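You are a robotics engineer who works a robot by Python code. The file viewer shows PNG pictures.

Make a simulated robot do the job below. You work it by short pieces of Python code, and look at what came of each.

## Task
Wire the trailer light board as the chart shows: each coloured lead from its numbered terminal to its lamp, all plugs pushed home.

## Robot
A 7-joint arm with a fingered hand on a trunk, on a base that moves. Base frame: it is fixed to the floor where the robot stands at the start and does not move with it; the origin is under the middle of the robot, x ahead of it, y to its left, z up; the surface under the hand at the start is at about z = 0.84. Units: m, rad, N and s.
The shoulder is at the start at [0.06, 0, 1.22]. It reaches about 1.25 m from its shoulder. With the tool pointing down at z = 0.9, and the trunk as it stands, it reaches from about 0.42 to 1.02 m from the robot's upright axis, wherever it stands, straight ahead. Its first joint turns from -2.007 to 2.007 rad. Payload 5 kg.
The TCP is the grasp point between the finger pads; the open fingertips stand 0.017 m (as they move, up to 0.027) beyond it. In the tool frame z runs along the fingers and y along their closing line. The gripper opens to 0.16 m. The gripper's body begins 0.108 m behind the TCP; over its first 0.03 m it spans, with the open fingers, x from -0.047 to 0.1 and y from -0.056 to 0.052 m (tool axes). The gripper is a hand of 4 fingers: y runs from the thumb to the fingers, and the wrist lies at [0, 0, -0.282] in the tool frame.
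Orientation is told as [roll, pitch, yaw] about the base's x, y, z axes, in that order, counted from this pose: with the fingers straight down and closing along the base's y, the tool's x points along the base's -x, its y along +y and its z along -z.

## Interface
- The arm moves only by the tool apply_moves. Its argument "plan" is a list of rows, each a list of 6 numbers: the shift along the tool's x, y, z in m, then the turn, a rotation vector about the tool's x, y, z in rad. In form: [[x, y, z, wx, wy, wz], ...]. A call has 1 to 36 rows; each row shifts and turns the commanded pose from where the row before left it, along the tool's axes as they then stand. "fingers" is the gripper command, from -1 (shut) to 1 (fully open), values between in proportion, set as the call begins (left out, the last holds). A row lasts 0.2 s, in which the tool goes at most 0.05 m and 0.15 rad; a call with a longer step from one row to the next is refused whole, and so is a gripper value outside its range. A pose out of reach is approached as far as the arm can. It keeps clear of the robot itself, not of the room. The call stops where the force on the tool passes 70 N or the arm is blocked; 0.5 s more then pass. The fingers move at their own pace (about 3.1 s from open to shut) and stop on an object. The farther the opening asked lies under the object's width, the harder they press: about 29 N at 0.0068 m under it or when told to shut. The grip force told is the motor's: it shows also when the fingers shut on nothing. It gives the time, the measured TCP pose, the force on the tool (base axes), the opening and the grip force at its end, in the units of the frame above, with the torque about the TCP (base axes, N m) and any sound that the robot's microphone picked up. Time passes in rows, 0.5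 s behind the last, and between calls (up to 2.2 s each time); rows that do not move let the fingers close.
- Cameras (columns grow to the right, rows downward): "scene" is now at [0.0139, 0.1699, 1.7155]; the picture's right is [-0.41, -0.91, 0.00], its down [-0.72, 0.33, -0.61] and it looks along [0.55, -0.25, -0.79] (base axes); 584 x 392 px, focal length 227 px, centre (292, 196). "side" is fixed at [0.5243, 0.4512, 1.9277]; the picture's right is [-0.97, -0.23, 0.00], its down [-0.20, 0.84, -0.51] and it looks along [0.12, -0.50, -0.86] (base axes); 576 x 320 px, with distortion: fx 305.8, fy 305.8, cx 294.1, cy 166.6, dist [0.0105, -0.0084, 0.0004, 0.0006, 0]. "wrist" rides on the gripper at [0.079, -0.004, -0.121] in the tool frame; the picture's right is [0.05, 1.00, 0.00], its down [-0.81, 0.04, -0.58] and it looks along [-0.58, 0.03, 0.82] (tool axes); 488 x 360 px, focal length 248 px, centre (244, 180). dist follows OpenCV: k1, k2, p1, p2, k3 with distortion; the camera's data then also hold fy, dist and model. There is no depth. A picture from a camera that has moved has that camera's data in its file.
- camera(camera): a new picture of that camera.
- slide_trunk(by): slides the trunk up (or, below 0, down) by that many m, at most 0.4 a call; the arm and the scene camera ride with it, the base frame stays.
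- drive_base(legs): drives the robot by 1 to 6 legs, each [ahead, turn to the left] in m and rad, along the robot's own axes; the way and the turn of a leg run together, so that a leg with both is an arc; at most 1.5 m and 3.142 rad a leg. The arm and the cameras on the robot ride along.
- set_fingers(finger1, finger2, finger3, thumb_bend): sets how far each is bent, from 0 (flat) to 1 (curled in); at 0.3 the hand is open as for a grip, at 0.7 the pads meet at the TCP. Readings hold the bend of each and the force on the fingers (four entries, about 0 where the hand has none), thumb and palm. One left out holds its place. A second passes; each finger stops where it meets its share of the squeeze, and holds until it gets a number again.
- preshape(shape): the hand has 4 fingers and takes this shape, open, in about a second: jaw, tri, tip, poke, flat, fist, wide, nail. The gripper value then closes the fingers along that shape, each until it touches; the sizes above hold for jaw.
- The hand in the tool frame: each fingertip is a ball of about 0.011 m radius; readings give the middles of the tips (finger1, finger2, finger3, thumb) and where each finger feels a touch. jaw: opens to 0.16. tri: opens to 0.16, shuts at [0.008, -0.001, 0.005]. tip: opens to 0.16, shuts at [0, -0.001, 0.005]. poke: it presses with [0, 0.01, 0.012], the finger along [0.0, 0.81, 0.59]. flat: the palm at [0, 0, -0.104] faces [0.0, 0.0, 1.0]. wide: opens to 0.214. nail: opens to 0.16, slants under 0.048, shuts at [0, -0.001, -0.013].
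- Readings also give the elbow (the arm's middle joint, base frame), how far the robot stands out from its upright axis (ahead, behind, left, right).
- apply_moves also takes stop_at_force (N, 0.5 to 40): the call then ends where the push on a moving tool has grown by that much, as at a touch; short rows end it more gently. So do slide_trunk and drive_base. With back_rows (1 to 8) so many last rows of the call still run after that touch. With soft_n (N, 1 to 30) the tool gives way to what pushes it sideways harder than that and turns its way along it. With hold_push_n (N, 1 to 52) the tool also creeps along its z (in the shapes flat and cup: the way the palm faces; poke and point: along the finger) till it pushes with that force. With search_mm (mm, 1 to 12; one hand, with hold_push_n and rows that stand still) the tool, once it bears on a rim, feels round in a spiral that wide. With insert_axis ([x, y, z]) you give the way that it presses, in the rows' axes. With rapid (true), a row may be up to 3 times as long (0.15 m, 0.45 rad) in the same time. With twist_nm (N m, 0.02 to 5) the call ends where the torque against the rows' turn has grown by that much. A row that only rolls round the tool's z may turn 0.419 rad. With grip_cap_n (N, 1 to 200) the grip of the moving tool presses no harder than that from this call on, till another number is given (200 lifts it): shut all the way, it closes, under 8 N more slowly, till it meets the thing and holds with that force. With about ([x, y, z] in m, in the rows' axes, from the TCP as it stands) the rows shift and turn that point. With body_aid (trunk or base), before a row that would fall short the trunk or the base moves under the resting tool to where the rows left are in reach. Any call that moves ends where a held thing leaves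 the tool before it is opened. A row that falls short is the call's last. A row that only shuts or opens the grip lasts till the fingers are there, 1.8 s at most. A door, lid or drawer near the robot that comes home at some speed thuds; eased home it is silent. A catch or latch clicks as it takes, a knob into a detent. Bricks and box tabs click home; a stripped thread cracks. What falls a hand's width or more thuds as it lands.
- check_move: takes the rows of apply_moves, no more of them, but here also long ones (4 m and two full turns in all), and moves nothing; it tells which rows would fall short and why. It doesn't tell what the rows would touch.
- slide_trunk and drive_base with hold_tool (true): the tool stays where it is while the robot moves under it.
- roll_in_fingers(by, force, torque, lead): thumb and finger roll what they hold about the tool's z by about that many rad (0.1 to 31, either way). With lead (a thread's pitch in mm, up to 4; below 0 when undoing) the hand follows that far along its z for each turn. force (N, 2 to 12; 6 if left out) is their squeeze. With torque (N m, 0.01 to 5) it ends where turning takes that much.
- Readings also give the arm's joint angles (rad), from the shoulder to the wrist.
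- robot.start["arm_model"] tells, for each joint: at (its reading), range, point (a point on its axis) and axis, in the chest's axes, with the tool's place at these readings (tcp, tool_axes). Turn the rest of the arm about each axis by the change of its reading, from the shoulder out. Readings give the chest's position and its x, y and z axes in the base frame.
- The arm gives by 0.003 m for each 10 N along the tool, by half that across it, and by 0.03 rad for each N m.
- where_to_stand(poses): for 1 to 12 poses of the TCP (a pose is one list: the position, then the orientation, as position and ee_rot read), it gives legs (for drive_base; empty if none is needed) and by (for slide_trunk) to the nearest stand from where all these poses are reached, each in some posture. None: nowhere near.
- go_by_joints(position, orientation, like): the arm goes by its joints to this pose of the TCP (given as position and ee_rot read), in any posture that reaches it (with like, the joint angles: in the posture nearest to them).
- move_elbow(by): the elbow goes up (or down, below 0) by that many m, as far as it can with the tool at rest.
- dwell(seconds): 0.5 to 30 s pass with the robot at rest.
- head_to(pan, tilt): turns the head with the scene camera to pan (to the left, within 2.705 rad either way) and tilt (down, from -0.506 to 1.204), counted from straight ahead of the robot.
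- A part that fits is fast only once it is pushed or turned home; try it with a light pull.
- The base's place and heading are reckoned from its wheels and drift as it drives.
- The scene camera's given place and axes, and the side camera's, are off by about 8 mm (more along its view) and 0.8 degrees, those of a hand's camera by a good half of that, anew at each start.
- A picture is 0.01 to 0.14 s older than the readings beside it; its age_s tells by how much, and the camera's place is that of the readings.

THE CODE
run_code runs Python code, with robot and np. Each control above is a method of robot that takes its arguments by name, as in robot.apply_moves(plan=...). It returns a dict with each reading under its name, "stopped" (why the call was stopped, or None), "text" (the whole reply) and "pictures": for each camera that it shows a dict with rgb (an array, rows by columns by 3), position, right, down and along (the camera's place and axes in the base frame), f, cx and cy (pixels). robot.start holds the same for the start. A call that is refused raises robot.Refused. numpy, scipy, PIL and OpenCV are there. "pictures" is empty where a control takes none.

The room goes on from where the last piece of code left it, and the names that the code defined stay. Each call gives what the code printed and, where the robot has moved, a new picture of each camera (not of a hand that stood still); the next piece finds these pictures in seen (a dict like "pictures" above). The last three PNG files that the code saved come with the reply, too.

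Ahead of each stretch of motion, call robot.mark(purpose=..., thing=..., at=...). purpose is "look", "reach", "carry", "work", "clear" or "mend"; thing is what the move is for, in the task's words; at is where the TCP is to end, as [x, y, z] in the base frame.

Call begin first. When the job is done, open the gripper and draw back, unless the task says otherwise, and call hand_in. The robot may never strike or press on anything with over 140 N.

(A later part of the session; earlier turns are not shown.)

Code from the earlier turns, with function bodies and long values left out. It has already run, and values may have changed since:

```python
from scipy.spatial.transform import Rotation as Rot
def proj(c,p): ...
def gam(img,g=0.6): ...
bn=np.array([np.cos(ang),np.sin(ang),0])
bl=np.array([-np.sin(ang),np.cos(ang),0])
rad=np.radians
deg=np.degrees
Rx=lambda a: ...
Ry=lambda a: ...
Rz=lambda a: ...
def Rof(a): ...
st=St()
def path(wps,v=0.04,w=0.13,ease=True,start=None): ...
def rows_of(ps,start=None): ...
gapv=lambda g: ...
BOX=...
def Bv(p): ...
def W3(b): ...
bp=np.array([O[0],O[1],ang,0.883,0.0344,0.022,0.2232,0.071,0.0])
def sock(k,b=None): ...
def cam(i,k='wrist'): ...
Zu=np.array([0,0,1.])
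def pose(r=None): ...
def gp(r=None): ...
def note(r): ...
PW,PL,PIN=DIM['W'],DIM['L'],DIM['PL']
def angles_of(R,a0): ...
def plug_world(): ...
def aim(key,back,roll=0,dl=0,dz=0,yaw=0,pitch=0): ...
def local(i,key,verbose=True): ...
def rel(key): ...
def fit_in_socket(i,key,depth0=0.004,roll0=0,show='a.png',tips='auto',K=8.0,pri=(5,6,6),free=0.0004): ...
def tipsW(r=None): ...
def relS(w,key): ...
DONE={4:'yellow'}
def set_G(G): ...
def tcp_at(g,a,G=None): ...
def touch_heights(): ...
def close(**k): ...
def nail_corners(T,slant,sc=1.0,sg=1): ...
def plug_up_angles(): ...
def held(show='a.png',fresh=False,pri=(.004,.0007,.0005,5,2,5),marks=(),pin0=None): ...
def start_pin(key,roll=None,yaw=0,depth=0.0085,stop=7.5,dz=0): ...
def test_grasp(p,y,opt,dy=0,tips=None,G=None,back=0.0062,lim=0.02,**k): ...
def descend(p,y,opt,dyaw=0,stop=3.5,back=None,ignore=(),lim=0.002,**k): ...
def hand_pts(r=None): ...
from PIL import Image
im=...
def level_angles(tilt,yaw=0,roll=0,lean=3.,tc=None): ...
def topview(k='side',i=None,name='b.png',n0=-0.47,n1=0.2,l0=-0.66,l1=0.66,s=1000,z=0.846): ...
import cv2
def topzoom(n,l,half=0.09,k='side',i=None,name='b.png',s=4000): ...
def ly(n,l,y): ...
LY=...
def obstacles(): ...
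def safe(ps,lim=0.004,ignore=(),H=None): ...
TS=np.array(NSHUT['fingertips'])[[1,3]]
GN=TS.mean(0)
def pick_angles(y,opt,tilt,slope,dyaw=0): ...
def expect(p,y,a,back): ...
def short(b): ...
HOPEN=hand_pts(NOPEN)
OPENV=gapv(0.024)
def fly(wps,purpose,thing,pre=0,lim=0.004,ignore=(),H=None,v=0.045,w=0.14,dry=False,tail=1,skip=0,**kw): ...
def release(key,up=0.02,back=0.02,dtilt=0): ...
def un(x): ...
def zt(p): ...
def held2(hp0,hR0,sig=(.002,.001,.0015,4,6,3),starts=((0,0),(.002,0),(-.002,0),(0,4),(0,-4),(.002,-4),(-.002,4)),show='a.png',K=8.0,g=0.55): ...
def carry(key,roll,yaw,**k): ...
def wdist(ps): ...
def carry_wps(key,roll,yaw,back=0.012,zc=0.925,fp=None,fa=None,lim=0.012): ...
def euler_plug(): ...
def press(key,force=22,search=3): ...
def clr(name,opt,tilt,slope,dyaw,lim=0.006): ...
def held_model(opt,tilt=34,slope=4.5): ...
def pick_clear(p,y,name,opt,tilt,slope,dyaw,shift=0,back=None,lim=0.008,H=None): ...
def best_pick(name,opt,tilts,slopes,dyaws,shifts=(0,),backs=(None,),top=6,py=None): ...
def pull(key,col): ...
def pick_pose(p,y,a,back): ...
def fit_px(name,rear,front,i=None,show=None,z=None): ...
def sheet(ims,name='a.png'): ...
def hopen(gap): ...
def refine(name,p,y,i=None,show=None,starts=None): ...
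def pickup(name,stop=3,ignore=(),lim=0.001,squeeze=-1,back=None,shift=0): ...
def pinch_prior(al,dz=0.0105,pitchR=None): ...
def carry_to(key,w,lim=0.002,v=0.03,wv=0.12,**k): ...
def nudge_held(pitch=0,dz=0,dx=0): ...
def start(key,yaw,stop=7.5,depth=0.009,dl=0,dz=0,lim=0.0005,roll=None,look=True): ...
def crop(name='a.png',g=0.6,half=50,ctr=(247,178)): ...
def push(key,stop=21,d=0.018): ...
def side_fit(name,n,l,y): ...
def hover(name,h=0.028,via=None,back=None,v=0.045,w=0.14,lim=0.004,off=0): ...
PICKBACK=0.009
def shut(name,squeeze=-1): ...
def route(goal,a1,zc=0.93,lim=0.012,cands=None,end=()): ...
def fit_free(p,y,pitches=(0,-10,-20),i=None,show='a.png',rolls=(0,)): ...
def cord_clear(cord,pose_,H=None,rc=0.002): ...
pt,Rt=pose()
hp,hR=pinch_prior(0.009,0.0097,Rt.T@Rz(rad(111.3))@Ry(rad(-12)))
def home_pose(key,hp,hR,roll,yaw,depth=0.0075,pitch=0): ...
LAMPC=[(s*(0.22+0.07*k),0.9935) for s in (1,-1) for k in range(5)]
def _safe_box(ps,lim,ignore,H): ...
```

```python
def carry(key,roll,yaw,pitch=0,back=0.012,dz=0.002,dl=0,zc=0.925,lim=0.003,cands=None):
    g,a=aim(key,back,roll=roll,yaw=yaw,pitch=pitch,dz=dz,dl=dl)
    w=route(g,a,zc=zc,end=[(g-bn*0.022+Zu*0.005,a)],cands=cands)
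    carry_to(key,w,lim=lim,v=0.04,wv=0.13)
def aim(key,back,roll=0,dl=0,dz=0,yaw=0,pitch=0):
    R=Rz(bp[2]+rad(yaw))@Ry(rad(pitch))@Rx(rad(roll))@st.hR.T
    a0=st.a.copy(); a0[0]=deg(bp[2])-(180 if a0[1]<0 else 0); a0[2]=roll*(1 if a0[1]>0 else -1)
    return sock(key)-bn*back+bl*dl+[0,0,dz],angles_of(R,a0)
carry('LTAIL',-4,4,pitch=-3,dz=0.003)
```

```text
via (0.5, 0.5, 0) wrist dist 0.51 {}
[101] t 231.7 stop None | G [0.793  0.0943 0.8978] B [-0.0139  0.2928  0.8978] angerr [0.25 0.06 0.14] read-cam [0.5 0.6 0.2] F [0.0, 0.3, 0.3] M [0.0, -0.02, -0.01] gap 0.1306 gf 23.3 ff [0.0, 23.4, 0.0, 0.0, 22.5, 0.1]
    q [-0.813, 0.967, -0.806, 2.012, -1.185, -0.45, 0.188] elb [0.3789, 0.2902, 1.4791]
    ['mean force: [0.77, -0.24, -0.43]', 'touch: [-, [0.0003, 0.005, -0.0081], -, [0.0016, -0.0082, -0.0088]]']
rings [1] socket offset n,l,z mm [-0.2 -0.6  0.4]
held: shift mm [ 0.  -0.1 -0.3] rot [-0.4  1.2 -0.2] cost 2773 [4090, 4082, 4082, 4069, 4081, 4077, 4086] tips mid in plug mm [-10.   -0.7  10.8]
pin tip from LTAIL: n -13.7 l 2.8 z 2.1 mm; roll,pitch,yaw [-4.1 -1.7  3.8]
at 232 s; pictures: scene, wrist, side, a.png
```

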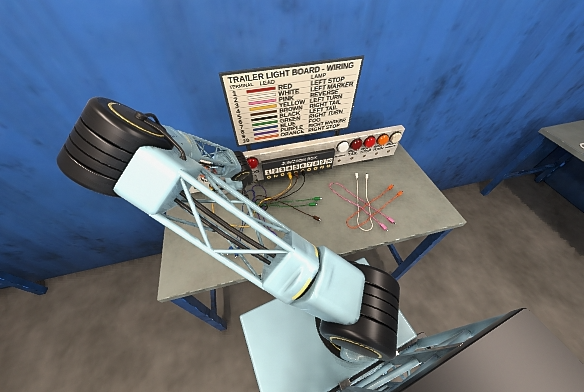

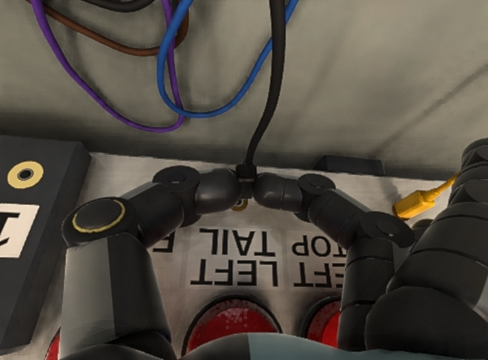

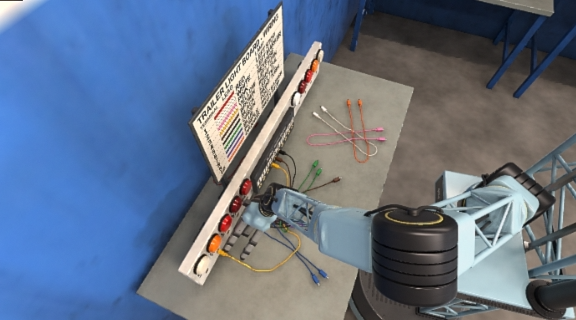

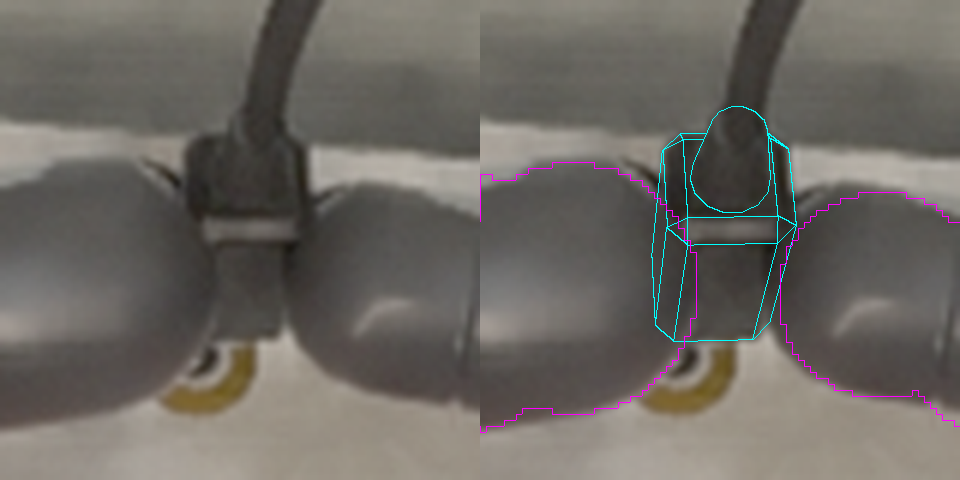

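```python
def showsock(key,name='a.png',half=34,z=12,g=0.6):
    c=cam(st.i); p,R=plug_world(); s=sock(key)+st.soff; u,v=proj(c,(p+s)/2); x0,y0=int(u)-half,int(v)-half
    im=np.array(Image.fromarray(gam(c['rgb'],g)).crop((x0,y0,x0+2*half,y0+2*half)).resize((2*half*z,)*2,Image.BICUBIC))
    P=lambda w:tuple(((proj(c,w)-[x0,y0])*z).round().astype(int).tolist())
    for r_ in (0.0025,0.0075):
        for t in np.linspace(0,2*np.pi,24): cv2.circle(im,P(s+r_*(np.cos(t)*bl+np.sin(t)*Zu)),1,(0,255,0),-1)
    for sx in (-1,1): cv2.line(im,P(p+R@[sx*(PL/2-0.002),-0.0045,0.0065]),P(p+R@[sx*(PL/2-0.002),0.0045,0.0065]),(0,255,255),1)
    for sy in (-1,1): cv2.line(im,P(p+R@[-PL/2+.002,sy*0.0045,0.0065]),P(p+R@[PL/2-.002,sy*0.0045,0.0065]),(0,255,255),1)
    for x_ in (PL/2+PIN,-PL/2,-PL/2-0.009): cv2.drawMarker(im,P(p+R[:,0]*x_),(255,0,0),cv2.MARKER_CROSS,12,1)
    Image.fromarray(im).save(name)
showsock('LTAIL')
```

```text
at 232 s; pictures: a.png
```

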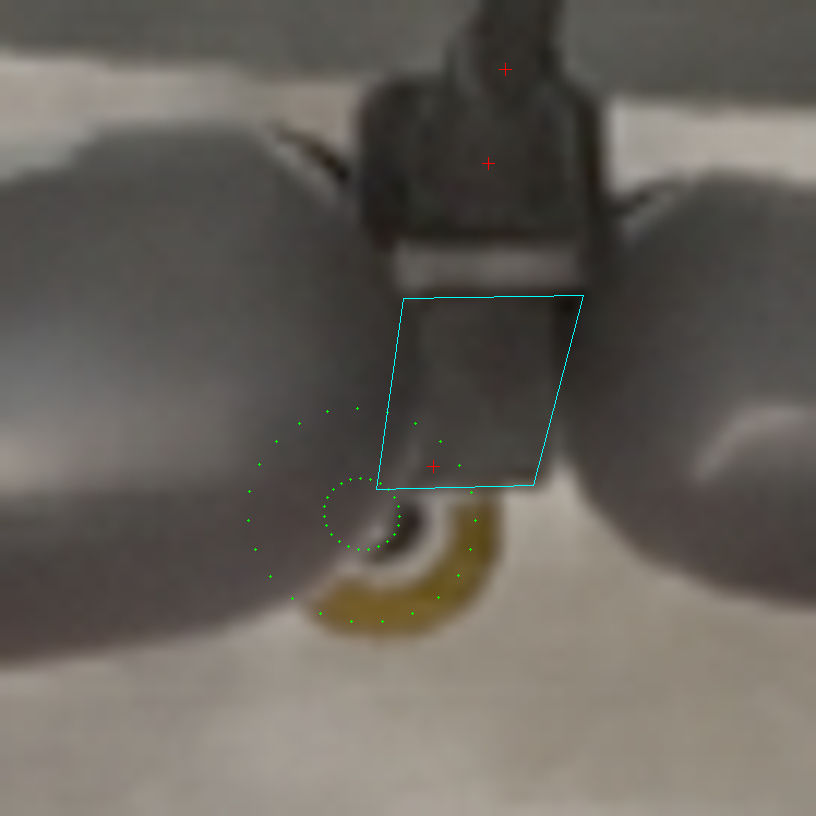

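```python
def start(key,yaw,pitch=0,stop=7.5,depth=0.009,dl=0,dz=0,lim=0.0005,roll=None):
    e=euler_plug(); g,a=aim(key,0.005,roll=e[0] if roll is None else roll,yaw=yaw,dz=dz,dl=dl,pitch=pitch); g=g+st.soff
    ps=path([(g,a)],0.005,0.05,ease=False); n=int(round((0.005+depth)/0.002))
    p1,R1=ps[-1]; ps+=[(p1+bn*(0.005+depth)*j/n,R1) for j in range(1,n+1)]
    bad=safe(ps[:-2],lim)
    if bad: print('NOT MOVED',bad); raise SystemExit
    robot.mark(purpose="work",thing=st.thing+' into its socket',at=[float(x) for x in p1+bn*0.012])
    r=robot.apply_moves(plan=rows_of(ps)+[[0.]*6],stop_at_force=stop); st.a=np.array(a); note(r)
    local(st.i,key); d=rel(key); showsock(key,z=9); return d
start('LTAIL',4,pitch=-3,dl=0.0003,dz=0.0003)
```

```text
[102] t 234.1 stop stopped in row 9: the force on the tool changed by as much as was asked; the commanded pose now lies on the row's line, as far along as the tool got | G [0.8129 0.0872 0.8945] B [0.007  0.2892 0.8945] angerr [ 0.05 -0.04 -0.25] read-cam [-1.6  1.1  1.4] F [0.5, 1.5, 1.3] M [0.0, 0.0, 0.06] gap 0.1306 gf 23.0 ff [0.1, 24.5, 0.1, 0.0, 21.0, 0.1]
    q [-0.798, 0.991, -0.81, 1.984, -1.143, -0.459, 0.155] elb [0.3865, 0.289, 1.4702]
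    ['touch: [-, [-0.0008, 0.0046, -0.0065], -, [0.0019, -0.008, -0.0075]]', "stopped in row 9: the force on the tool changed by as much as was asked; the commanded pose now lies on the row's line, as far along as the tool got"]
rings [] socket offset n,l,z mm [-0.  0.  0.]
pin tip from LTAIL: n 7.0 l -1.1 z 0.1 mm; roll,pitch,yaw [-4.1 -3.   3.7]
at 234 s; pictures: scene, wrist, side, a.png
```

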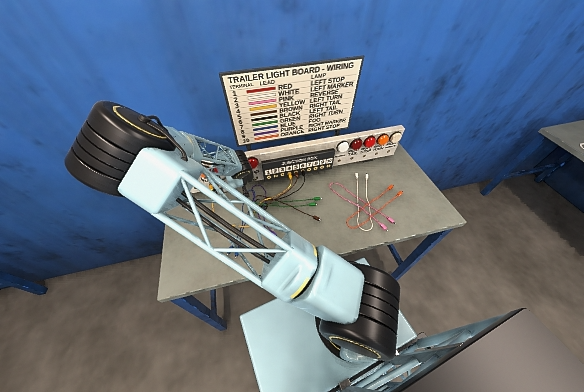

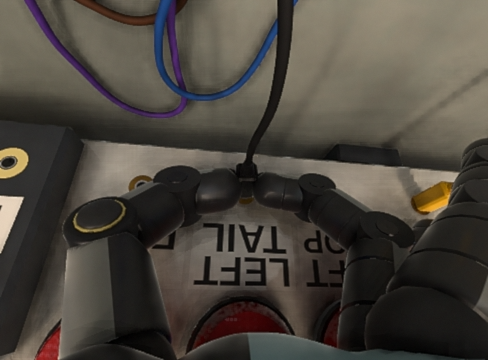

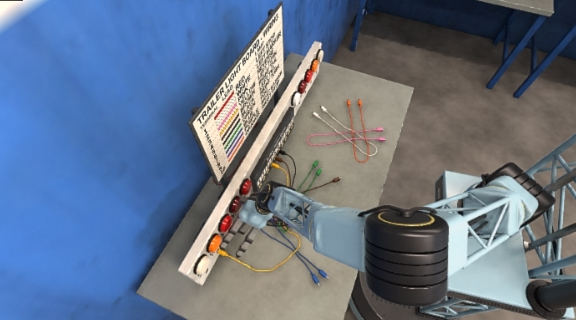

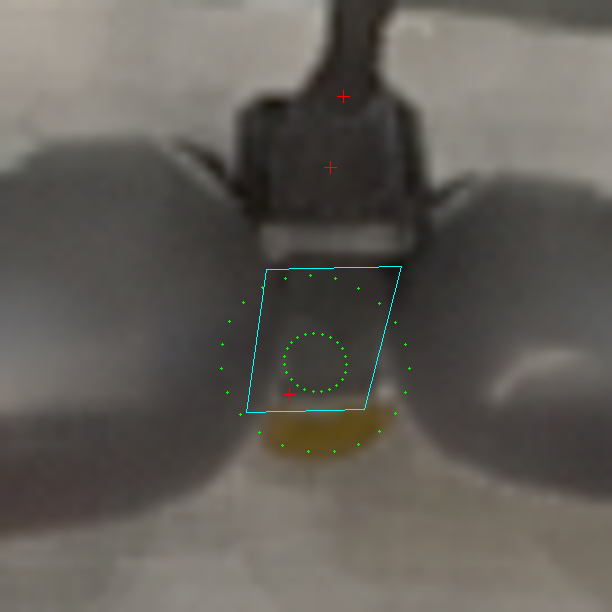

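```python
def rear_pose(key,opt,tilt,slope,n=-0.0385,dz=0.002,yaw=0):
    a=pick_angles(deg(bp[2])+yaw,opt,tilt,slope); ey=Rof(a)@(TS[0]-TS[1]); ey/=np.linalg.norm(ey)
    return sock(key)+st.soff+bn*n+Zu*dz-ey*0.0012,a
for tilt in (38,44):
  for slope in (0,5,10,14):
    g,a=rear_pose('LTAIL','A',tilt,slope,yaw=1.5); print(tilt,slope,short(safe([(g+bn*d-Rof(a)@GN,Rof(a)) for d in (0,0.008)],0.009)))
```

```text
38 0 {'f3-board': 5.5}
38 5 {'f3-board': 5.4, 'f3-lampsL': 6.9}
38 10 {'f3-board': 5.3, 'f3-lampsL': 1.7}
38 14 {'f3-lampsL': -1.4, 'f3-board': 5.2}
44 0 {'f3-board': 8.4}
44 5 {'f3-board': 8.3}
44 10 {'f3-board': 8.1, 'f3-lampsL': 6.6}
44 14 {'f3-lampsL': 1.6, 'f3-board': 8.0}
at 234 s; pictures: none, as the robot has not moved
```

```python
def regrip_rear(key,opt,tilt,slope,yaw=0,n=-0.0385):
    set_G(GN); g,a=rear_pose(key,opt,tilt,slope,n=n,yaw=yaw); cur=gp()
    ps=path([(cur-bn*0.006,st.a*0.8+a*0.2),(g,a)],0.008,0.09); bad=safe(ps[1:],0.002,(),HOPEN)
    if bad: print('NOT MOVED',bad); raise SystemExit
    robot.mark(purpose="work",thing=st.thing+": tips to its rear end, to push it home",at=tcp_at(g,a))
    r=robot.apply_moves(plan=[[0.]*6]*2+rows_of(ps)+[[0.]*6],fingers=OPENV); st.a=np.array(a); note(r); local(st.i,key); print('   tips',relS(tipsW()[[1,3]],key).tolist())
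regrip_rear('LTAIL','A',42,3,yaw=1.5)
st.inp=fit_in_socket(st.i,'LTAIL',depth0=0.0045,roll0=-4,pri=(8,4,6))
```

```text
[103] t 237.0 stop None | G [0.767  0.0944 0.8961] B [-0.0395  0.2885  0.8961] angerr [ 0.   -0.19  0.05] read-cam [-1.5  1.3  0.5] F [0.7, 0.5, 0.1] M [0.0, 0.0, -0.04] gap 0.0253 gf 0.1 ff [0.0, 0.0, 0.0, 0.0, 0.0, 0.1]
    q [-0.942, 1.145, -0.934, 2.117, -0.572, -0.707, -0.115] elb [0.3633, 0.3569, 1.4009]
rings [1] socket offset n,l,z mm [0.3 0.3 0.4]
   tips [[-41.1, 23.1, 3.6], [-38.8, -25.1, 0.7]]
LTAIL: pin in by 2.9 of 9.5 mm; off l,z [-0.2  0.1] roll,pitch,yaw [-4.  -1.8  6.3] cost 5399
at 237 s; pictures: scene, wrist, side, a.png
```

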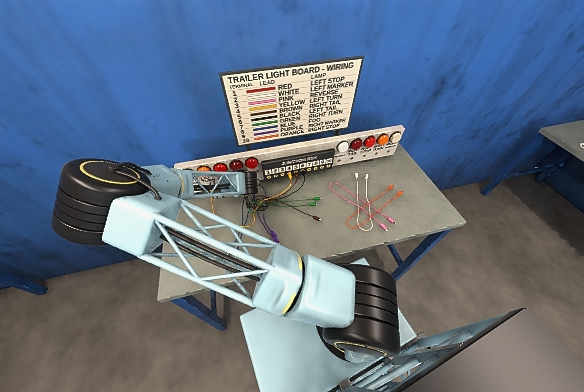

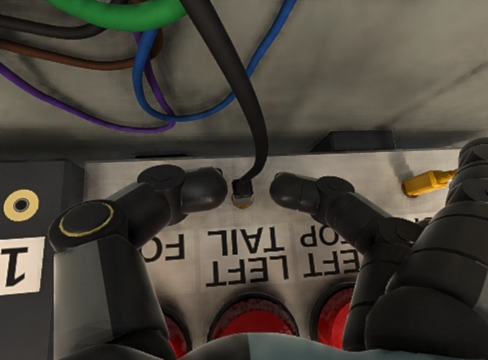

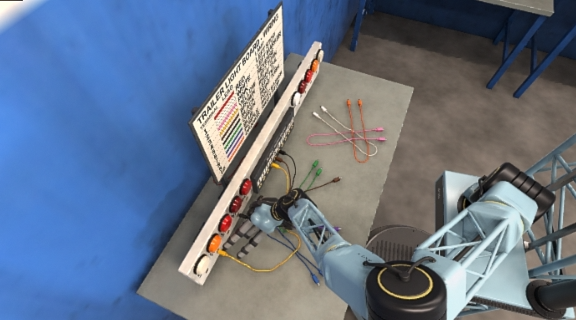

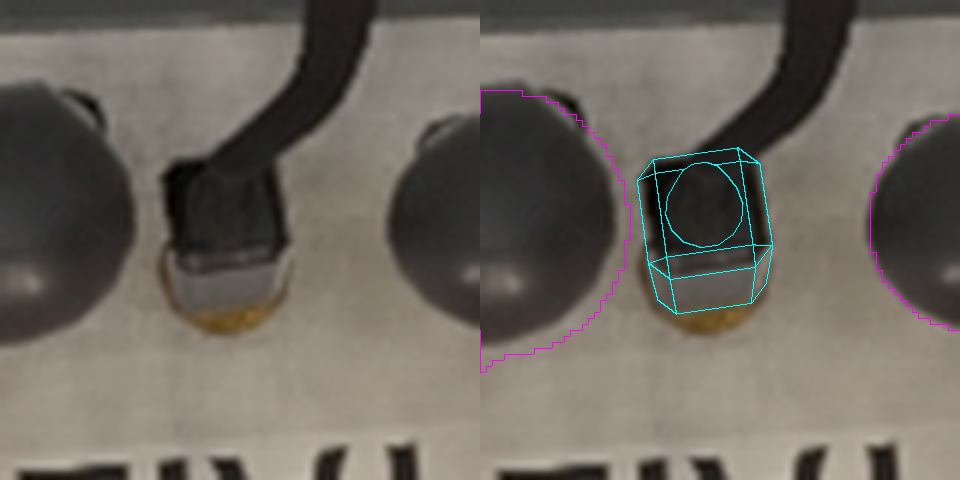

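```python
robot.apply_moves(plan=[[0.]*6]*2,fingers=-1); r=robot.set_fingers(finger1=0,finger3=0); note(r)
if r['grasp_force']<10: raise SystemExit
if push('LTAIL',22,0.02): pull('LTAIL','black'); topview()
```

```text
[104] t 240.0 stop None | G [0.7663 0.0941 0.8961] B [-0.0402  0.2881  0.8961] angerr [-0.02 -0.21  0.19] read-cam [-1.3  1.8  0.3] F [-2.7, 0.9, 0.4] M [-0.04, 0.0, -0.03] gap 0.1333 gf 11.1 ff [0.1, 11.3, 0.0, 0.1, 11.0, 0.1]
    q [-0.946, 1.147, -0.935, 2.119, -0.571, -0.709, -0.117] elb [0.3597, 0.3557, 1.4019]
    ['mean force: [-1.77, 0.64, 0.12]', 'touch: [-, [-0.0057, 0.0019, -0.0031], -, [0.0004, -0.0111, -0.0039]]']
[105] t 242.1 stop stopped in row 8: the force on the tool changed by as much as was asked; the commanded pose now lies on the row's line, as far along as the tool got | G [0.7741 0.0946 0.895 ] B [-0.0326  0.2899  0.895 ] angerr [-0.13 -0.34  0.17] read-cam [-0.4 -1.   0.9] F [-8.7, 3.9, 2.0] M [-0.02, -0.07, -0.01] gap 0.1318 gf 13.2 ff [0.0, 14.7, 0.1, 0.1, 12.4, 0.1]
    q [-0.932, 1.147, -0.929, 2.101, -0.576, -0.702, -0.117] elb [0.3654, 0.3522, 1.4031]
    ['touch: [-, [-0.0039, 0.0042, -0.0055], -, [-0.0025, -0.009, -0.006]]', 'heard: snap', "stopped in row 8: the force on the tool changed by as much as was asked; the commanded pose now lies on the row's line, as far along as the tool got"]
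   moved n,l,z mm [ 7.6  1.8 -1.1] SNAP
[106] t 242.9 stop None | G [0.7715 0.0923 0.8975] B [-0.0347  0.2872  0.8975] angerr [ 0.03 -0.4   0.07] read-cam [-0.5  2.   0.4] F [1.7, 2.1, 0.9] M [-0.02, 0.07, 0.0] gap 0.1317 gf 9.2 ff [0.0, 10.3, 0.0, 0.0, 8.5, 0.0]
    q [-0.932, 1.141, -0.93, 2.108, -0.576, -0.703, -0.12] elb [0.3644, 0.352, 1.403]
    ['mean force: [2.33, 1.81, 1.15]', 'touch: [-, [-0.0047, 0.0034, -0.0044], -, [-0.0031, -0.0095, -0.005]]']
   pull N 1.3 hand came back mm 2.1
PULL NOT FELT
Traceback (most recent call last):
  File "code145", line 3, in <module>
    if push('LTAIL',22,0.02): pull('LTAIL','black'); topview()
                              ~~~~^^^^^^^^^^^^^^^^^
  File "code112", line 6, in pull
    if f<2.5: print('PULL NOT FELT'); raise SystemExit
                                      ^^^^^^^^^^^^^^^^
SystemExit
at 243 s; pictures: scene, wrist, side, a.png
```

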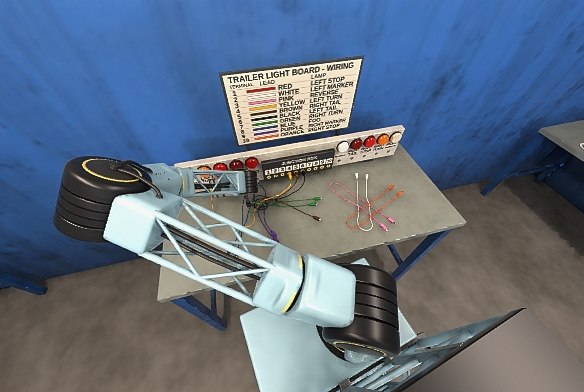

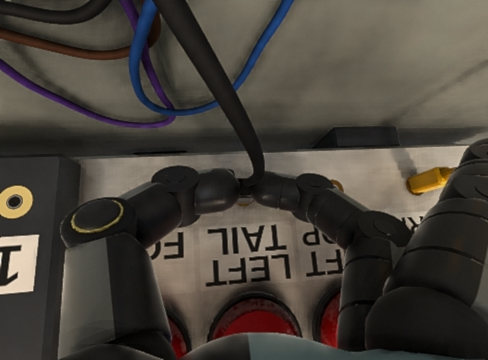

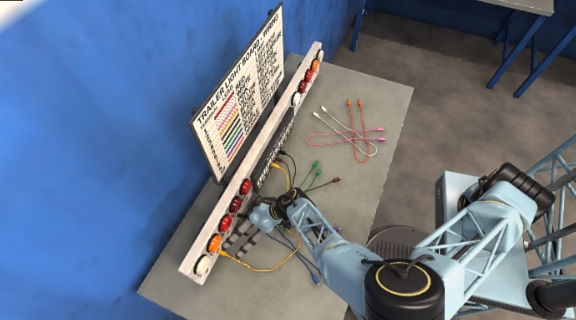

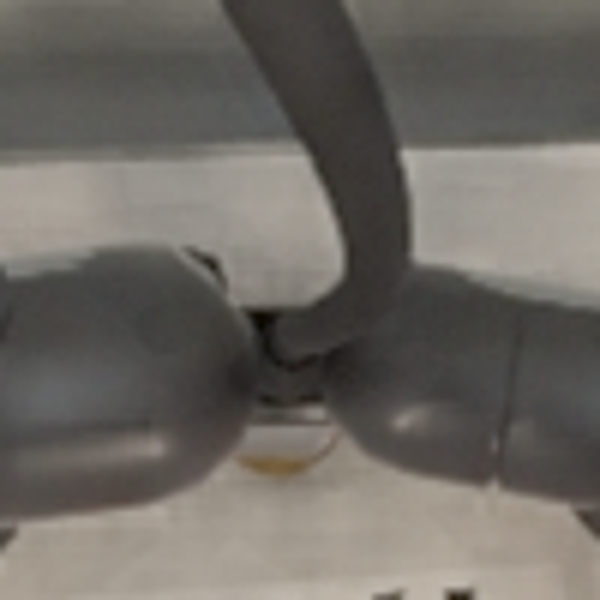

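```python
DONE['LTAIL']='black'
release('LTAIL',up=0.04,back=0.03,dtilt=-12)
topzoom(-0.2,0.18,half=0.2,s=2200)
```

```text
[107] t 246.0 stop None | G [0.7402 0.0972 0.9359] B [-0.0664  0.2867  0.9359] angerr [-0.19  0.59  0.41] read-cam [-1.9  0.4  1.3] F [0.8, 0.1, -0.4] M [-0.04, 0.01, 0.0] gap 0.0245 gf 0.0 ff [0.0, 0.1, 0.0, 0.0, 0.1, 0.1]
    q [-0.815, 0.881, -0.813, 2.098, -1.112, -0.499, 0.136] elb [0.3605, 0.2745, 1.5148]
at 246 s; pictures: scene, wrist, side, b.png
```

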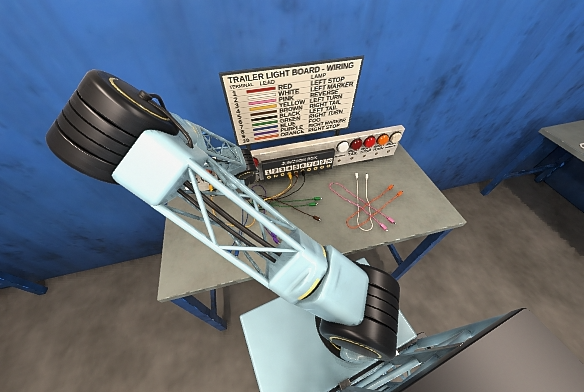

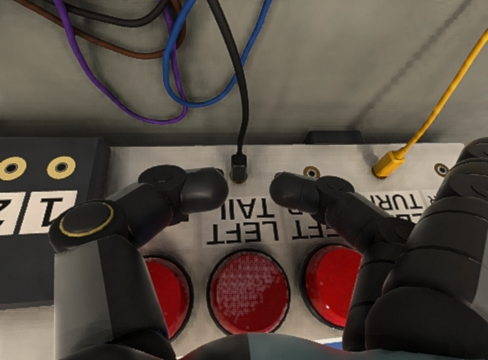

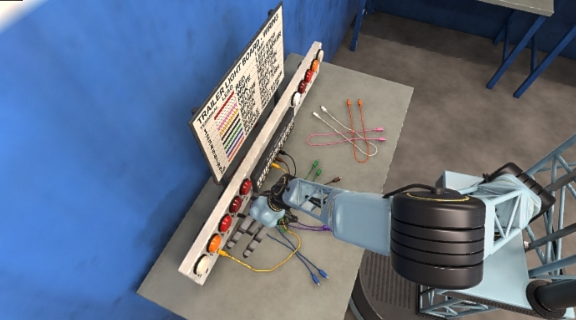

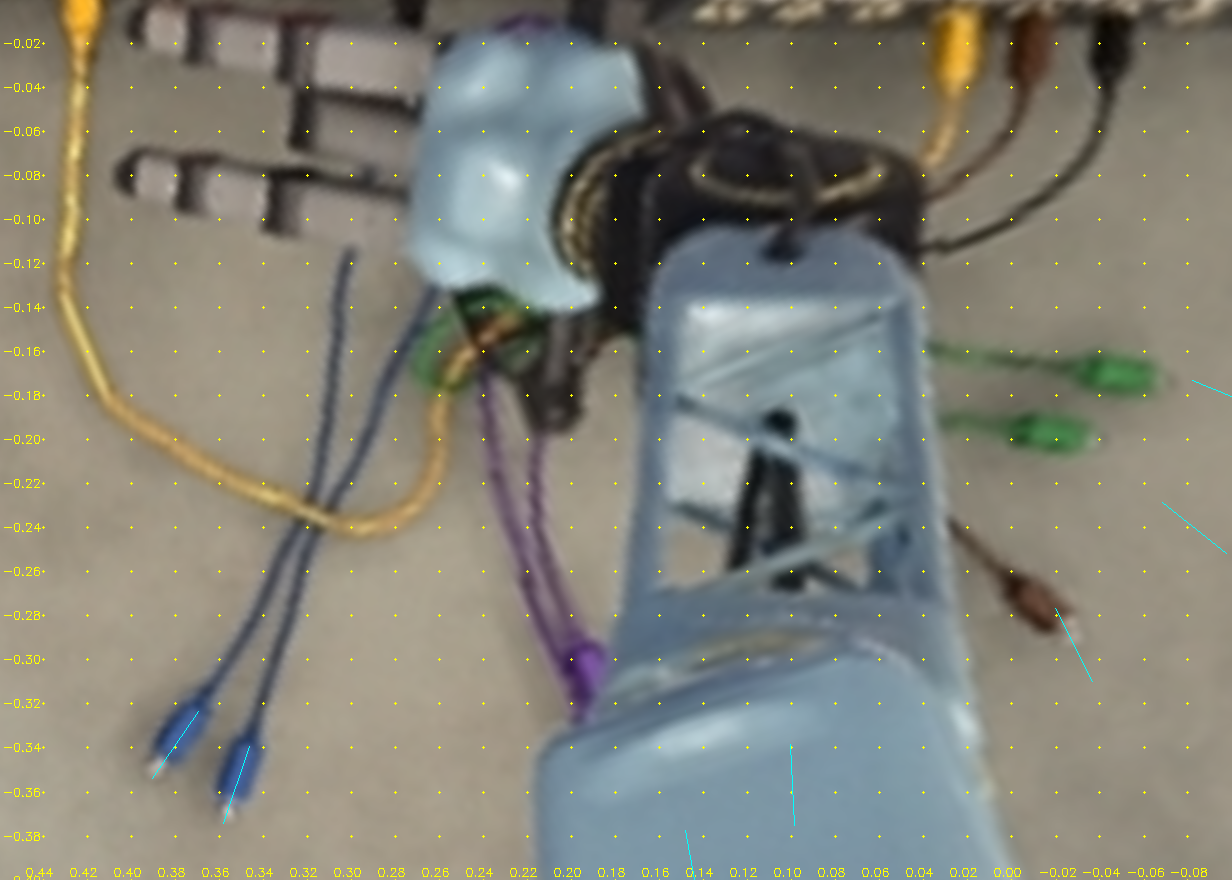

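```python
side_fit('green1',-0.168,-0.047,-103); side_fit('green2',-0.197,-0.018,-104); side_fit('brown1',-0.274,-0.012,-137); side_fit('purple1',-0.305,0.19,-170); side_fit('purple2',-0.345,0.18,-170)
a=np.array([-20,-6,4,3.]); g=W3([-0.115,0.2,0.95])
fly([(g,a)],'look','the bunched leads',H=HOPEN,tail=2)
c=cam(st.i); Image.fromarray(gam(c['rgb'],0.7)[::-1,::-1]).crop((60,180,430,360)).resize((1480,720),Image.LANCZOS).save('a.png')
```

```text
[108] t 248.0 stop None | G [0.677  0.0209 0.949 ] B [-0.1156  0.2007  0.949 ] angerr [-0.19 -0.28 -0.14] read-cam [0.  0.6 0. ] F [-0.1, -0.7, 0.2] M [-0.02, 0.05, 0.0] gap 0.0245 gf 0.1 ff [0.0, 0.0, 0.0, 0.1, 0.0, 0.0]
    q [-0.635, 0.92, -0.902, 1.895, -2.08, -0.991, 1.073] elb [0.4122, 0.2169, 1.5041]
    ['mean force: [-0.14, -0.19, 0.43]']
at 248 s; pictures: scene, wrist, side, a.png
```

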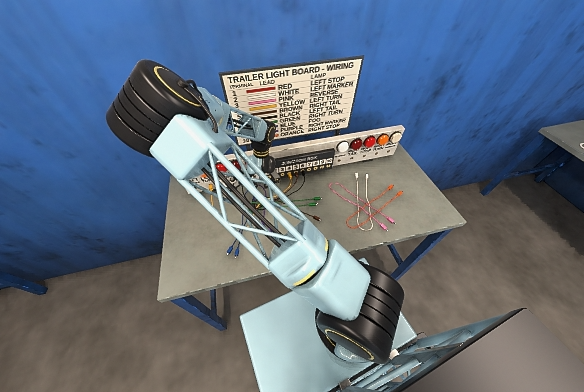

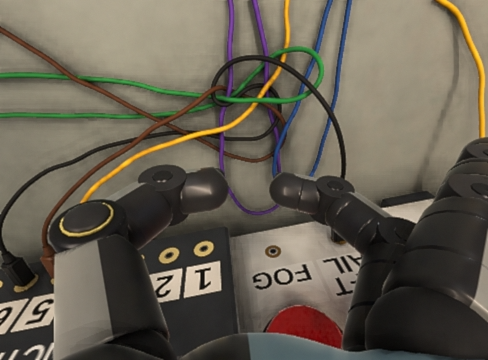

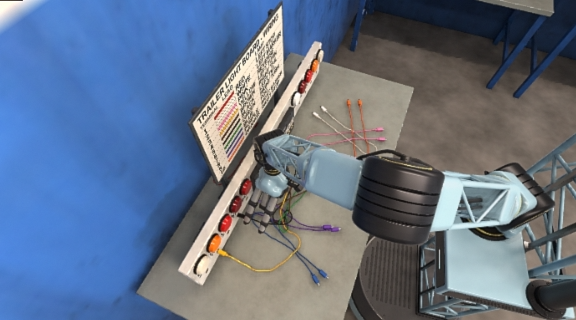

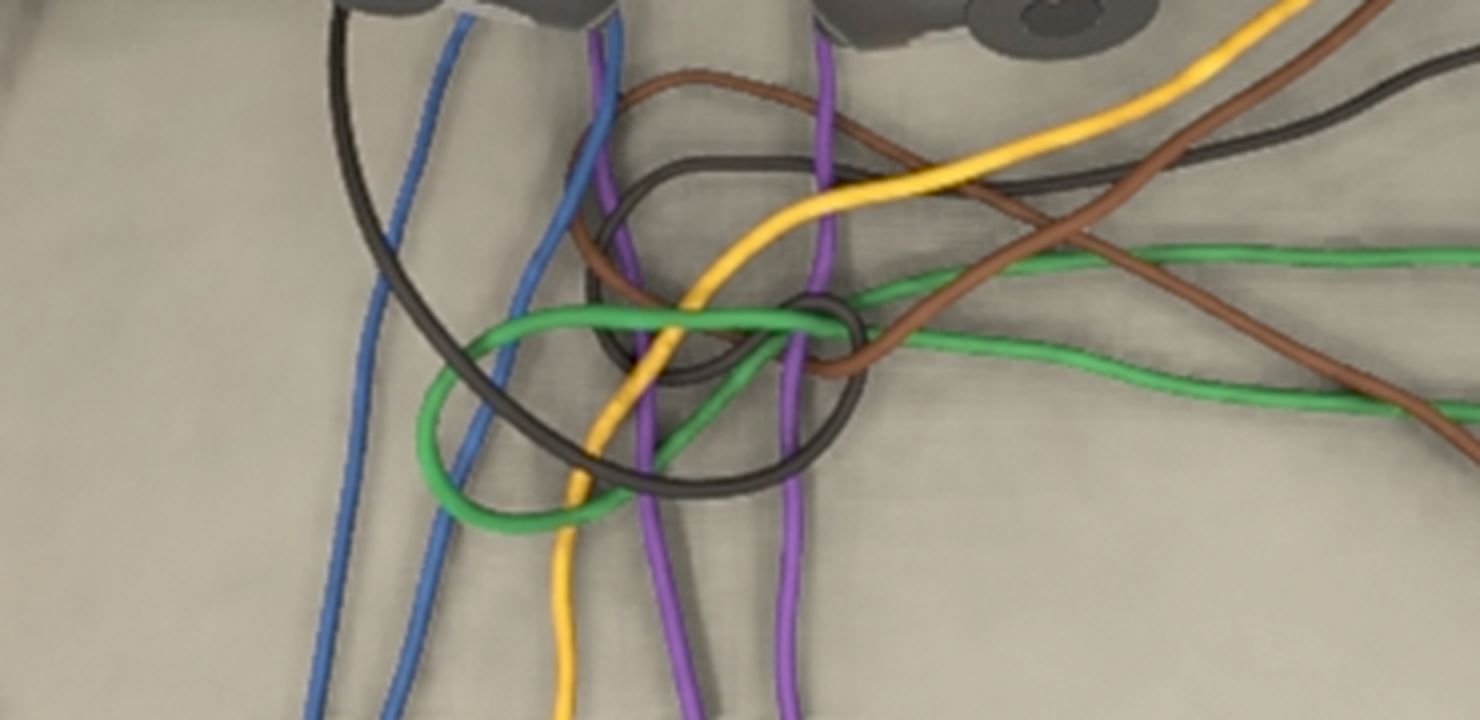

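```python
def caps_extra(): return EXTRA
EXTRA={}
_obst=obstacles
def obstacles():
    C=_obst(); C.update(EXTRA); return C
def add_cord(name,pts,r=0.002):
    for k in [k for k in EXTRA if k.startswith(name)]: del EXTRA[k]
    for j,(a,b) in enumerate(zip(pts[:-1],pts[1:])): EXTRA[f'{name}{j}']=(W3(a),W3(b),r)
add_cord('cord6',[(-0.06,-0.017,0.893),(-0.09,-0.008,0.88),(-0.115,0.02,0.858)])
add_cord('cord5',[(-0.06,0.017,0.893),(-0.09,0.035,0.882),(-0.115,0.08,0.865)])
best_pick('green2','A',(34,),(4,6),(-35,-30,-25,-20,-10,0),(0,-0.002),(0.009,),top=8)
```

```text
(0.0003, 34, 4, -10, 0, 0.009, {'f1-table': 4.6, 'f1-cord60': 5.2, 'f1-cord61': 0.3, 'f1-cord50': 5.7, 'f1-cord51': 5.7, 'f2-green1': 1.0, 'th-brown1': 2.2, 'th2-brown1': 0.7})
(0.0003, 34, 6, -10, 0, 0.009, {'f1-cord60': 3.0, 'f1-cord61': 0.4, 'f1-cord50': 6.8, 'f1-cord51': 6.8, 'f2-green1': 1.8, 'th-brown1': 1.8, 'th2-brown1': 0.3})
(-0.001, 34, 4, -10, -0.002, 0.009, {'f1-table': 4.6, 'f1-cord60': 5.0, 'f1-cord61': -0.3, 'f1-cord50': 6.7, 'f1-cord51': 6.7, 'f2-green1': 2.0, 'th-brown1': 0.5, 'th2-brown1': -1.0})
(-0.0014, 34, 6, -30, -0.002, 0.009, {'f1-cord60': -0.2, 'f1-cord61': -0.2, 'f2-green1': -1.4})
(-0.0014, 34, 6, -10, -0.002, 0.009, {'f1-cord60': 2.9, 'f1-cord61': -0.8, 'f1-cord50': 7.8, 'f1-cord51': 7.8, 'f2-green1': 2.8, 'th-brown1': 0.1, 'th2-brown1': -1.4})
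(-0.0017, 34, 6, -35, -0.002, 0.009, {'f1-cord60': 4.4, 'f1-cord61': 4.4, 'f2-green1': -1.7})
(-0.002, 34, 6, -30, 0, 0.009, {'f1-cord60': -1.1, 'f1-cord61': -1.1, 'f2-green1': -2.0})
(-0.0022, 34, 4, 0, -0.002, 0.009, {'f1-table': 4.6, 'f1-cord50': -0.6, 'f1-cord51': -1.0, 'f2-green1': 5.0, 'f3-plug6': 7.1, 'th-brown1': -0.7, 'th2-brown1': -2.2})
at 248 s; pictures: none, as the robot has not moved
```

```python
topzoom(-0.2,-0.02,half=0.12,s=3500,i=107)
add_cord('g1c',[(-0.166,-0.02,0.845),(-0.160,0.03,0.842),(-0.155,0.1,0.842)])
add_cord('b1c',[(-0.26,0.005,0.844),(-0.235,0.03,0.842),(-0.19,0.08,0.843)])
print('G1 B'); best_pick('green1','B',(34,),(4,6),(0,10,20,25,30,35),(0,-0.002,0.002),(0.005,0.009),top=5)
print('G2 A'); best_pick('green2','A',(34,),(4,6),(-30,-20,-15,-10,0,10,20,30),(0,-0.002,0.002),(0.005,0.009),top=5)
print('G1 A'); best_pick('green1','A',(34,),(4,6),(-40,-30,20,30,35,40),(0,-0.002,0.002),(0.005,0.009),top=3)
```

```text
G1 B
(0.0034, 34, 4, 35, -0.002, 0.005, {'f3-table': 4.8, 'th-g1c0': 7.5, 'th2-cord61': 3.4})
(0.0023, 34, 4, 35, -0.002, 0.009, {'f3-table': 4.8, 'f2-green2': 6.1, 'th-g1c0': 5.9, 'th2-cord61': 2.3})
(0.0018, 34, 4, 35, 0, 0.005, {'f3-table': 4.8, 'th2-cord61': 1.8})
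(0.0014, 34, 6, 35, -0.002, 0.005, {'th-g1c0': 7.3, 'th2-cord61': 1.4})
(0.0009, 34, 4, 35, 0, 0.009, {'f3-table': 4.8, 'f2-green2': 5.9, 'th-g1c0': 7.1, 'th2-cord61': 0.9})
G2 A
(0.0005, 34, 6, -10, 0.002, 0.009, {'f1-cord60': 3.4, 'f1-cord61': 1.7, 'f1-cord50': 5.9, 'f1-cord51': 5.9, 'f2-green1': 1.0, 'f2-g1c0': 1.5, 'th-brown1': 3.6, 'th-b1c0': 2.0, 'th2-brown1': 2.1, 'th2-b1c0': 0.5})
(0.0001, 34, 4, -10, 0.002, 0.009, {'f1-table': 4.6, 'f1-cord60': 5.6, 'f1-cord61': 1.0, 'f1-cord50': 4.9, 'f1-cord51': 4.9, 'f2-green1': 0.2, 'f2-g1c0': 0.1, 'th-brown1': 3.9, 'th-b1c0': 2.6, 'th2-brown1': 2.4, 'th2-b1c0': 1.1})
(-0.0002, 34, 4, -10, 0, 0.009, {'f1-table': 4.6, 'f1-cord60': 5.2, 'f1-cord61': 0.3, 'f1-cord50': 5.7, 'f1-cord51': 5.7, 'f2-green1': 1.0, 'f2-g1c0': 1.1, 'th-brown1': 2.2, 'th-b1c0': 1.3, 'th2-brown1': 0.7, 'th2-b1c0': -0.2})
(-0.0008, 34, 4, 0, 0, 0.005, {'f1-table': 4.6, 'f1-cord61': 7.5, 'f1-cord50': 0.2, 'f1-cord51': 0.2, 'f2-green1': 1.1, 'f2-g1c0': 1.0, 'th-brown1': 2.1, 'th-b1c0': 7.0, 'th2-brown1': -0.8, 'th2-b1c0': 4.5})
(-0.001, 34, 4, 0, 0.002, 0.005, {'f1-table': 4.6, 'f1-cord50': -1.0, 'f1-cord51': -1.0, 'f2-green1': 0.6, 'f2-g1c0': 0.1, 'th-brown1': 3.9, 'th2-brown1': 0.5, 'th2-b1c0': 5.5})
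G1 A
(-0.0042, 34, 4, 30, 0, 0.005, {'f1-table': 4.9, 'f1-cord50': 1.7, 'f1-cord51': -4.2, 'f3-plug5': 0.5, 'f3-plug6': -3.9, 'f3-cord60': 1.6, 'f3-cord50': 6.4, 'th-green2': 4.2})
(-0.0045, 34, 4, 30, -0.002, 0.005, {'f1-table': 4.9, 'f1-cord50': 1.6, 'f1-cord51': -3.9, 'f3-plug5': 1.6, 'f3-plug6': -4.5, 'f3-cord60': 0.5, 'f3-cord50': 7.4, 'th-green2': 4.4})
(-0.0048, 34, 4, 30, -0.002, 0.009, {'f1-table': 4.9, 'f1-cord50': 3.8, 'f1-cord51': -4.8, 'f3-plug5': -2.4, 'f3-plug6': -0.7, 'f3-cord60': 4.3, 'f3-cord50': 3.4, 'th-green2': 0.9})
at 248 s; pictures: b.png
```

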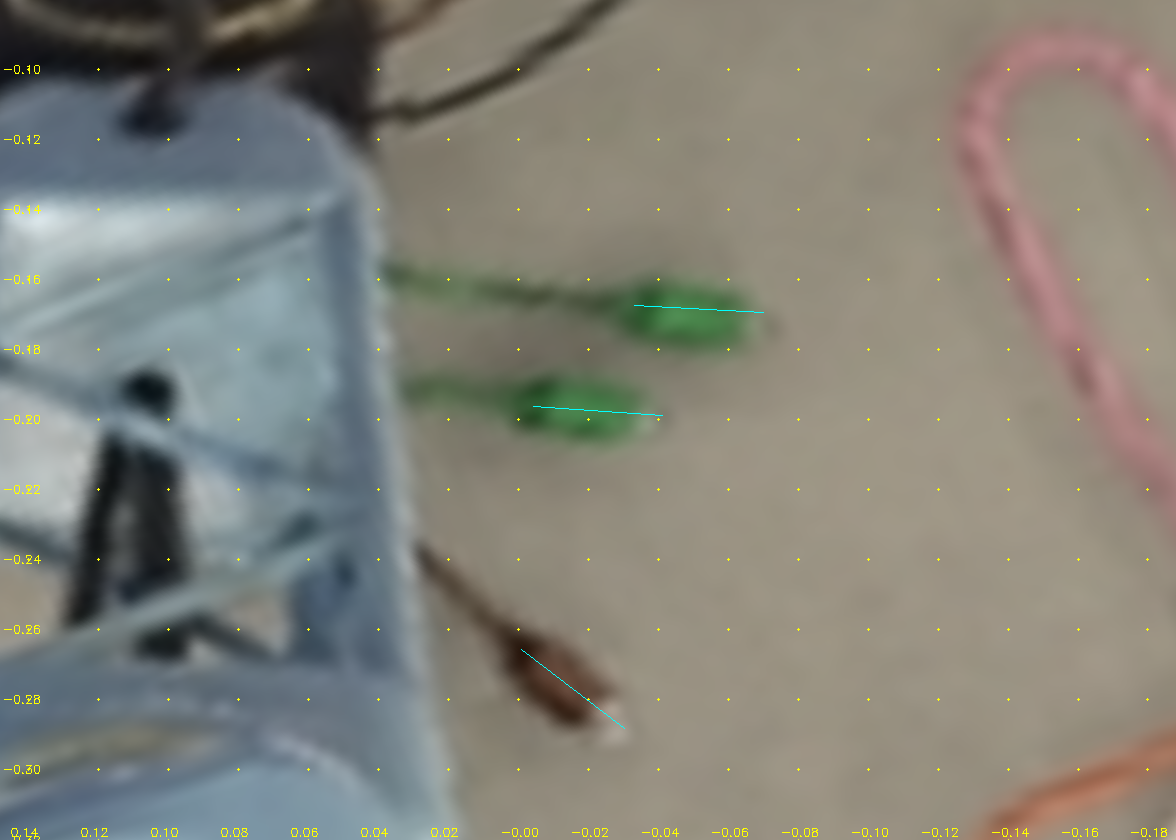

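```python
def hover(name,h=0.028,via=None,back=None,v=0.045,w=0.14,lim=0.004,off=0,gap=None,ignore=(),fit=True):
    global HOPEN
    p,y=LY[name]; set_G(GN); a=pick_angles(y,**st.pick); g=pick_pose(p,y,a,back or PICKBACK)+Zu*h+off
    wps=(via(gp(),g,a) if via else [])+[(g,a)]; kw={}
    if gap: kw['fingers']=gapv(gap)
    fly(wps,'reach',st.thing,H=HOPEN,tail=2,v=v,w=w,lim=lim,ignore=tuple(EXTRA)+tuple(ignore),**kw); HOPEN=hand_pts()
    if fit: return refine(name,*LY[name],show='a.png')
st.thing="green lead's first plug"; st.pick=dict(opt='A',tilt=34,slope=5,dyaw=-8)
im=hover('green2',via=lambda c,g,a:[(W3([-0.20,0.07,0.935]),st.a*0.35+a*0.65)],off=-bn*0.008,gap=0.020)
sheet([im,refine('green1',*LY['green1']),refine('brown1',*LY['brown1'])])
```

```text
rows 15 NOT MOVED {'f1-plug5': (0.0011, 13), 'f1-plug6': (0.0018, 14)} every row is in reach
fingertips at the last pose, as now bent (base frame): [[0.682, -0.187, 0.887], [0.576, -0.177, 0.886], [0.66, -0.232, 0.92], [0.531, -0.16, 0.881]]
Traceback (most recent call last):
  File "code150", line 9, in <module>
    im=hover('green2',via=lambda c,g,a:[(W3([-0.20,0.07,0.935]),st.a*0.35+a*0.65)],off=-bn*0.008,gap=0.020)
  File "code150", line 6, in hover
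    fly(wps,'reach',st.thing,H=HOPEN,tail=2,v=v,w=w,lim=lim,ignore=tuple(EXTRA)+tuple(ignore),**kw); HOPEN=hand_pts()
    ~~~^^^^^^^^^^^^^^^^^^^^^^^^^^^^^^^^^^^^^^^^^^^^^^^^^^^^^^^^^^^^^^^^^^^^^^^^^^^^^^^^^^^^^^^^^^^^
  File "code97", line 9, in fly
    raise SystemExit
SystemExit
at 248 s; pictures: scene, wrist, side
```

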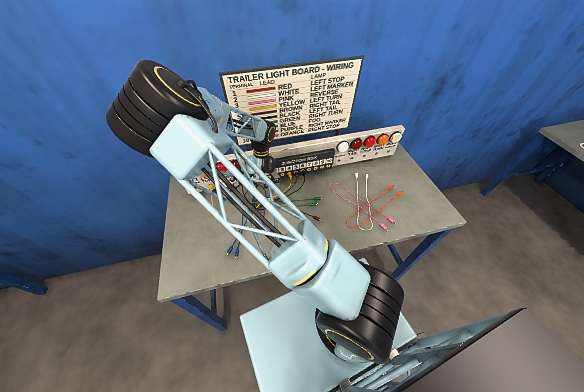

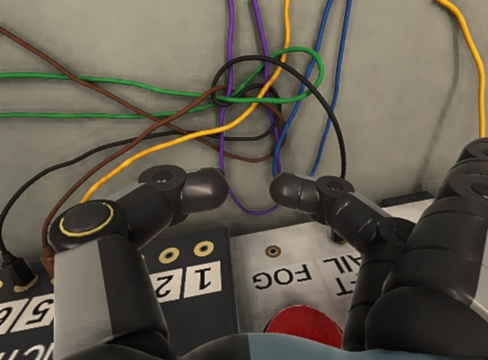

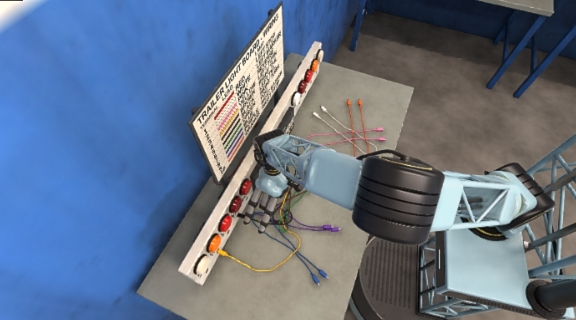

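```python
im=hover('green2',via=lambda c,g,a:[(W3([-0.21,0.07,0.94]),st.a*0.35+a*0.65)],off=-bn*0.025,gap=0.020)
sheet([im,refine('green1',*LY['green1']),refine('brown1',*LY['brown1'])])
```

```text
[109] t 251.4 stop None | G [ 0.5373 -0.1665  0.884 ] B [-0.2213 -0.0078  0.884 ] angerr [ 0.31  0.02 -0.25] read-cam [ 0.5 -0.4  0.9] F [0.0, -0.2, 0.4] M [-0.01, -0.03, 0.06] gap 0.0198 gf 0.1 ff [0.0, 0.0, 0.1, 0.0, 0.1, 0.1]
    q [-0.916, 1.36, -1.164, 2.203, -1.953, -0.607, 2.578] elb [0.3921, 0.3658, 1.3093]
    ['mean force: [0.28, 0.37, 0.45]']
green2 B [-0.2015 -0.0215  0.8457] yaw -110.1 cost 3088 moved mm [-4.5 -3.5  0. ]
green1 B [-0.1743 -0.052   0.846 ] yaw -112.3 cost 3279 moved mm [-6.3 -5.   0. ]
brown1 B [-0.279  -0.0129  0.8451] yaw -143.4 cost 4950 moved mm [-5.  -0.9  0. ]
at 251 s; pictures: scene, wrist, side, a.png
```

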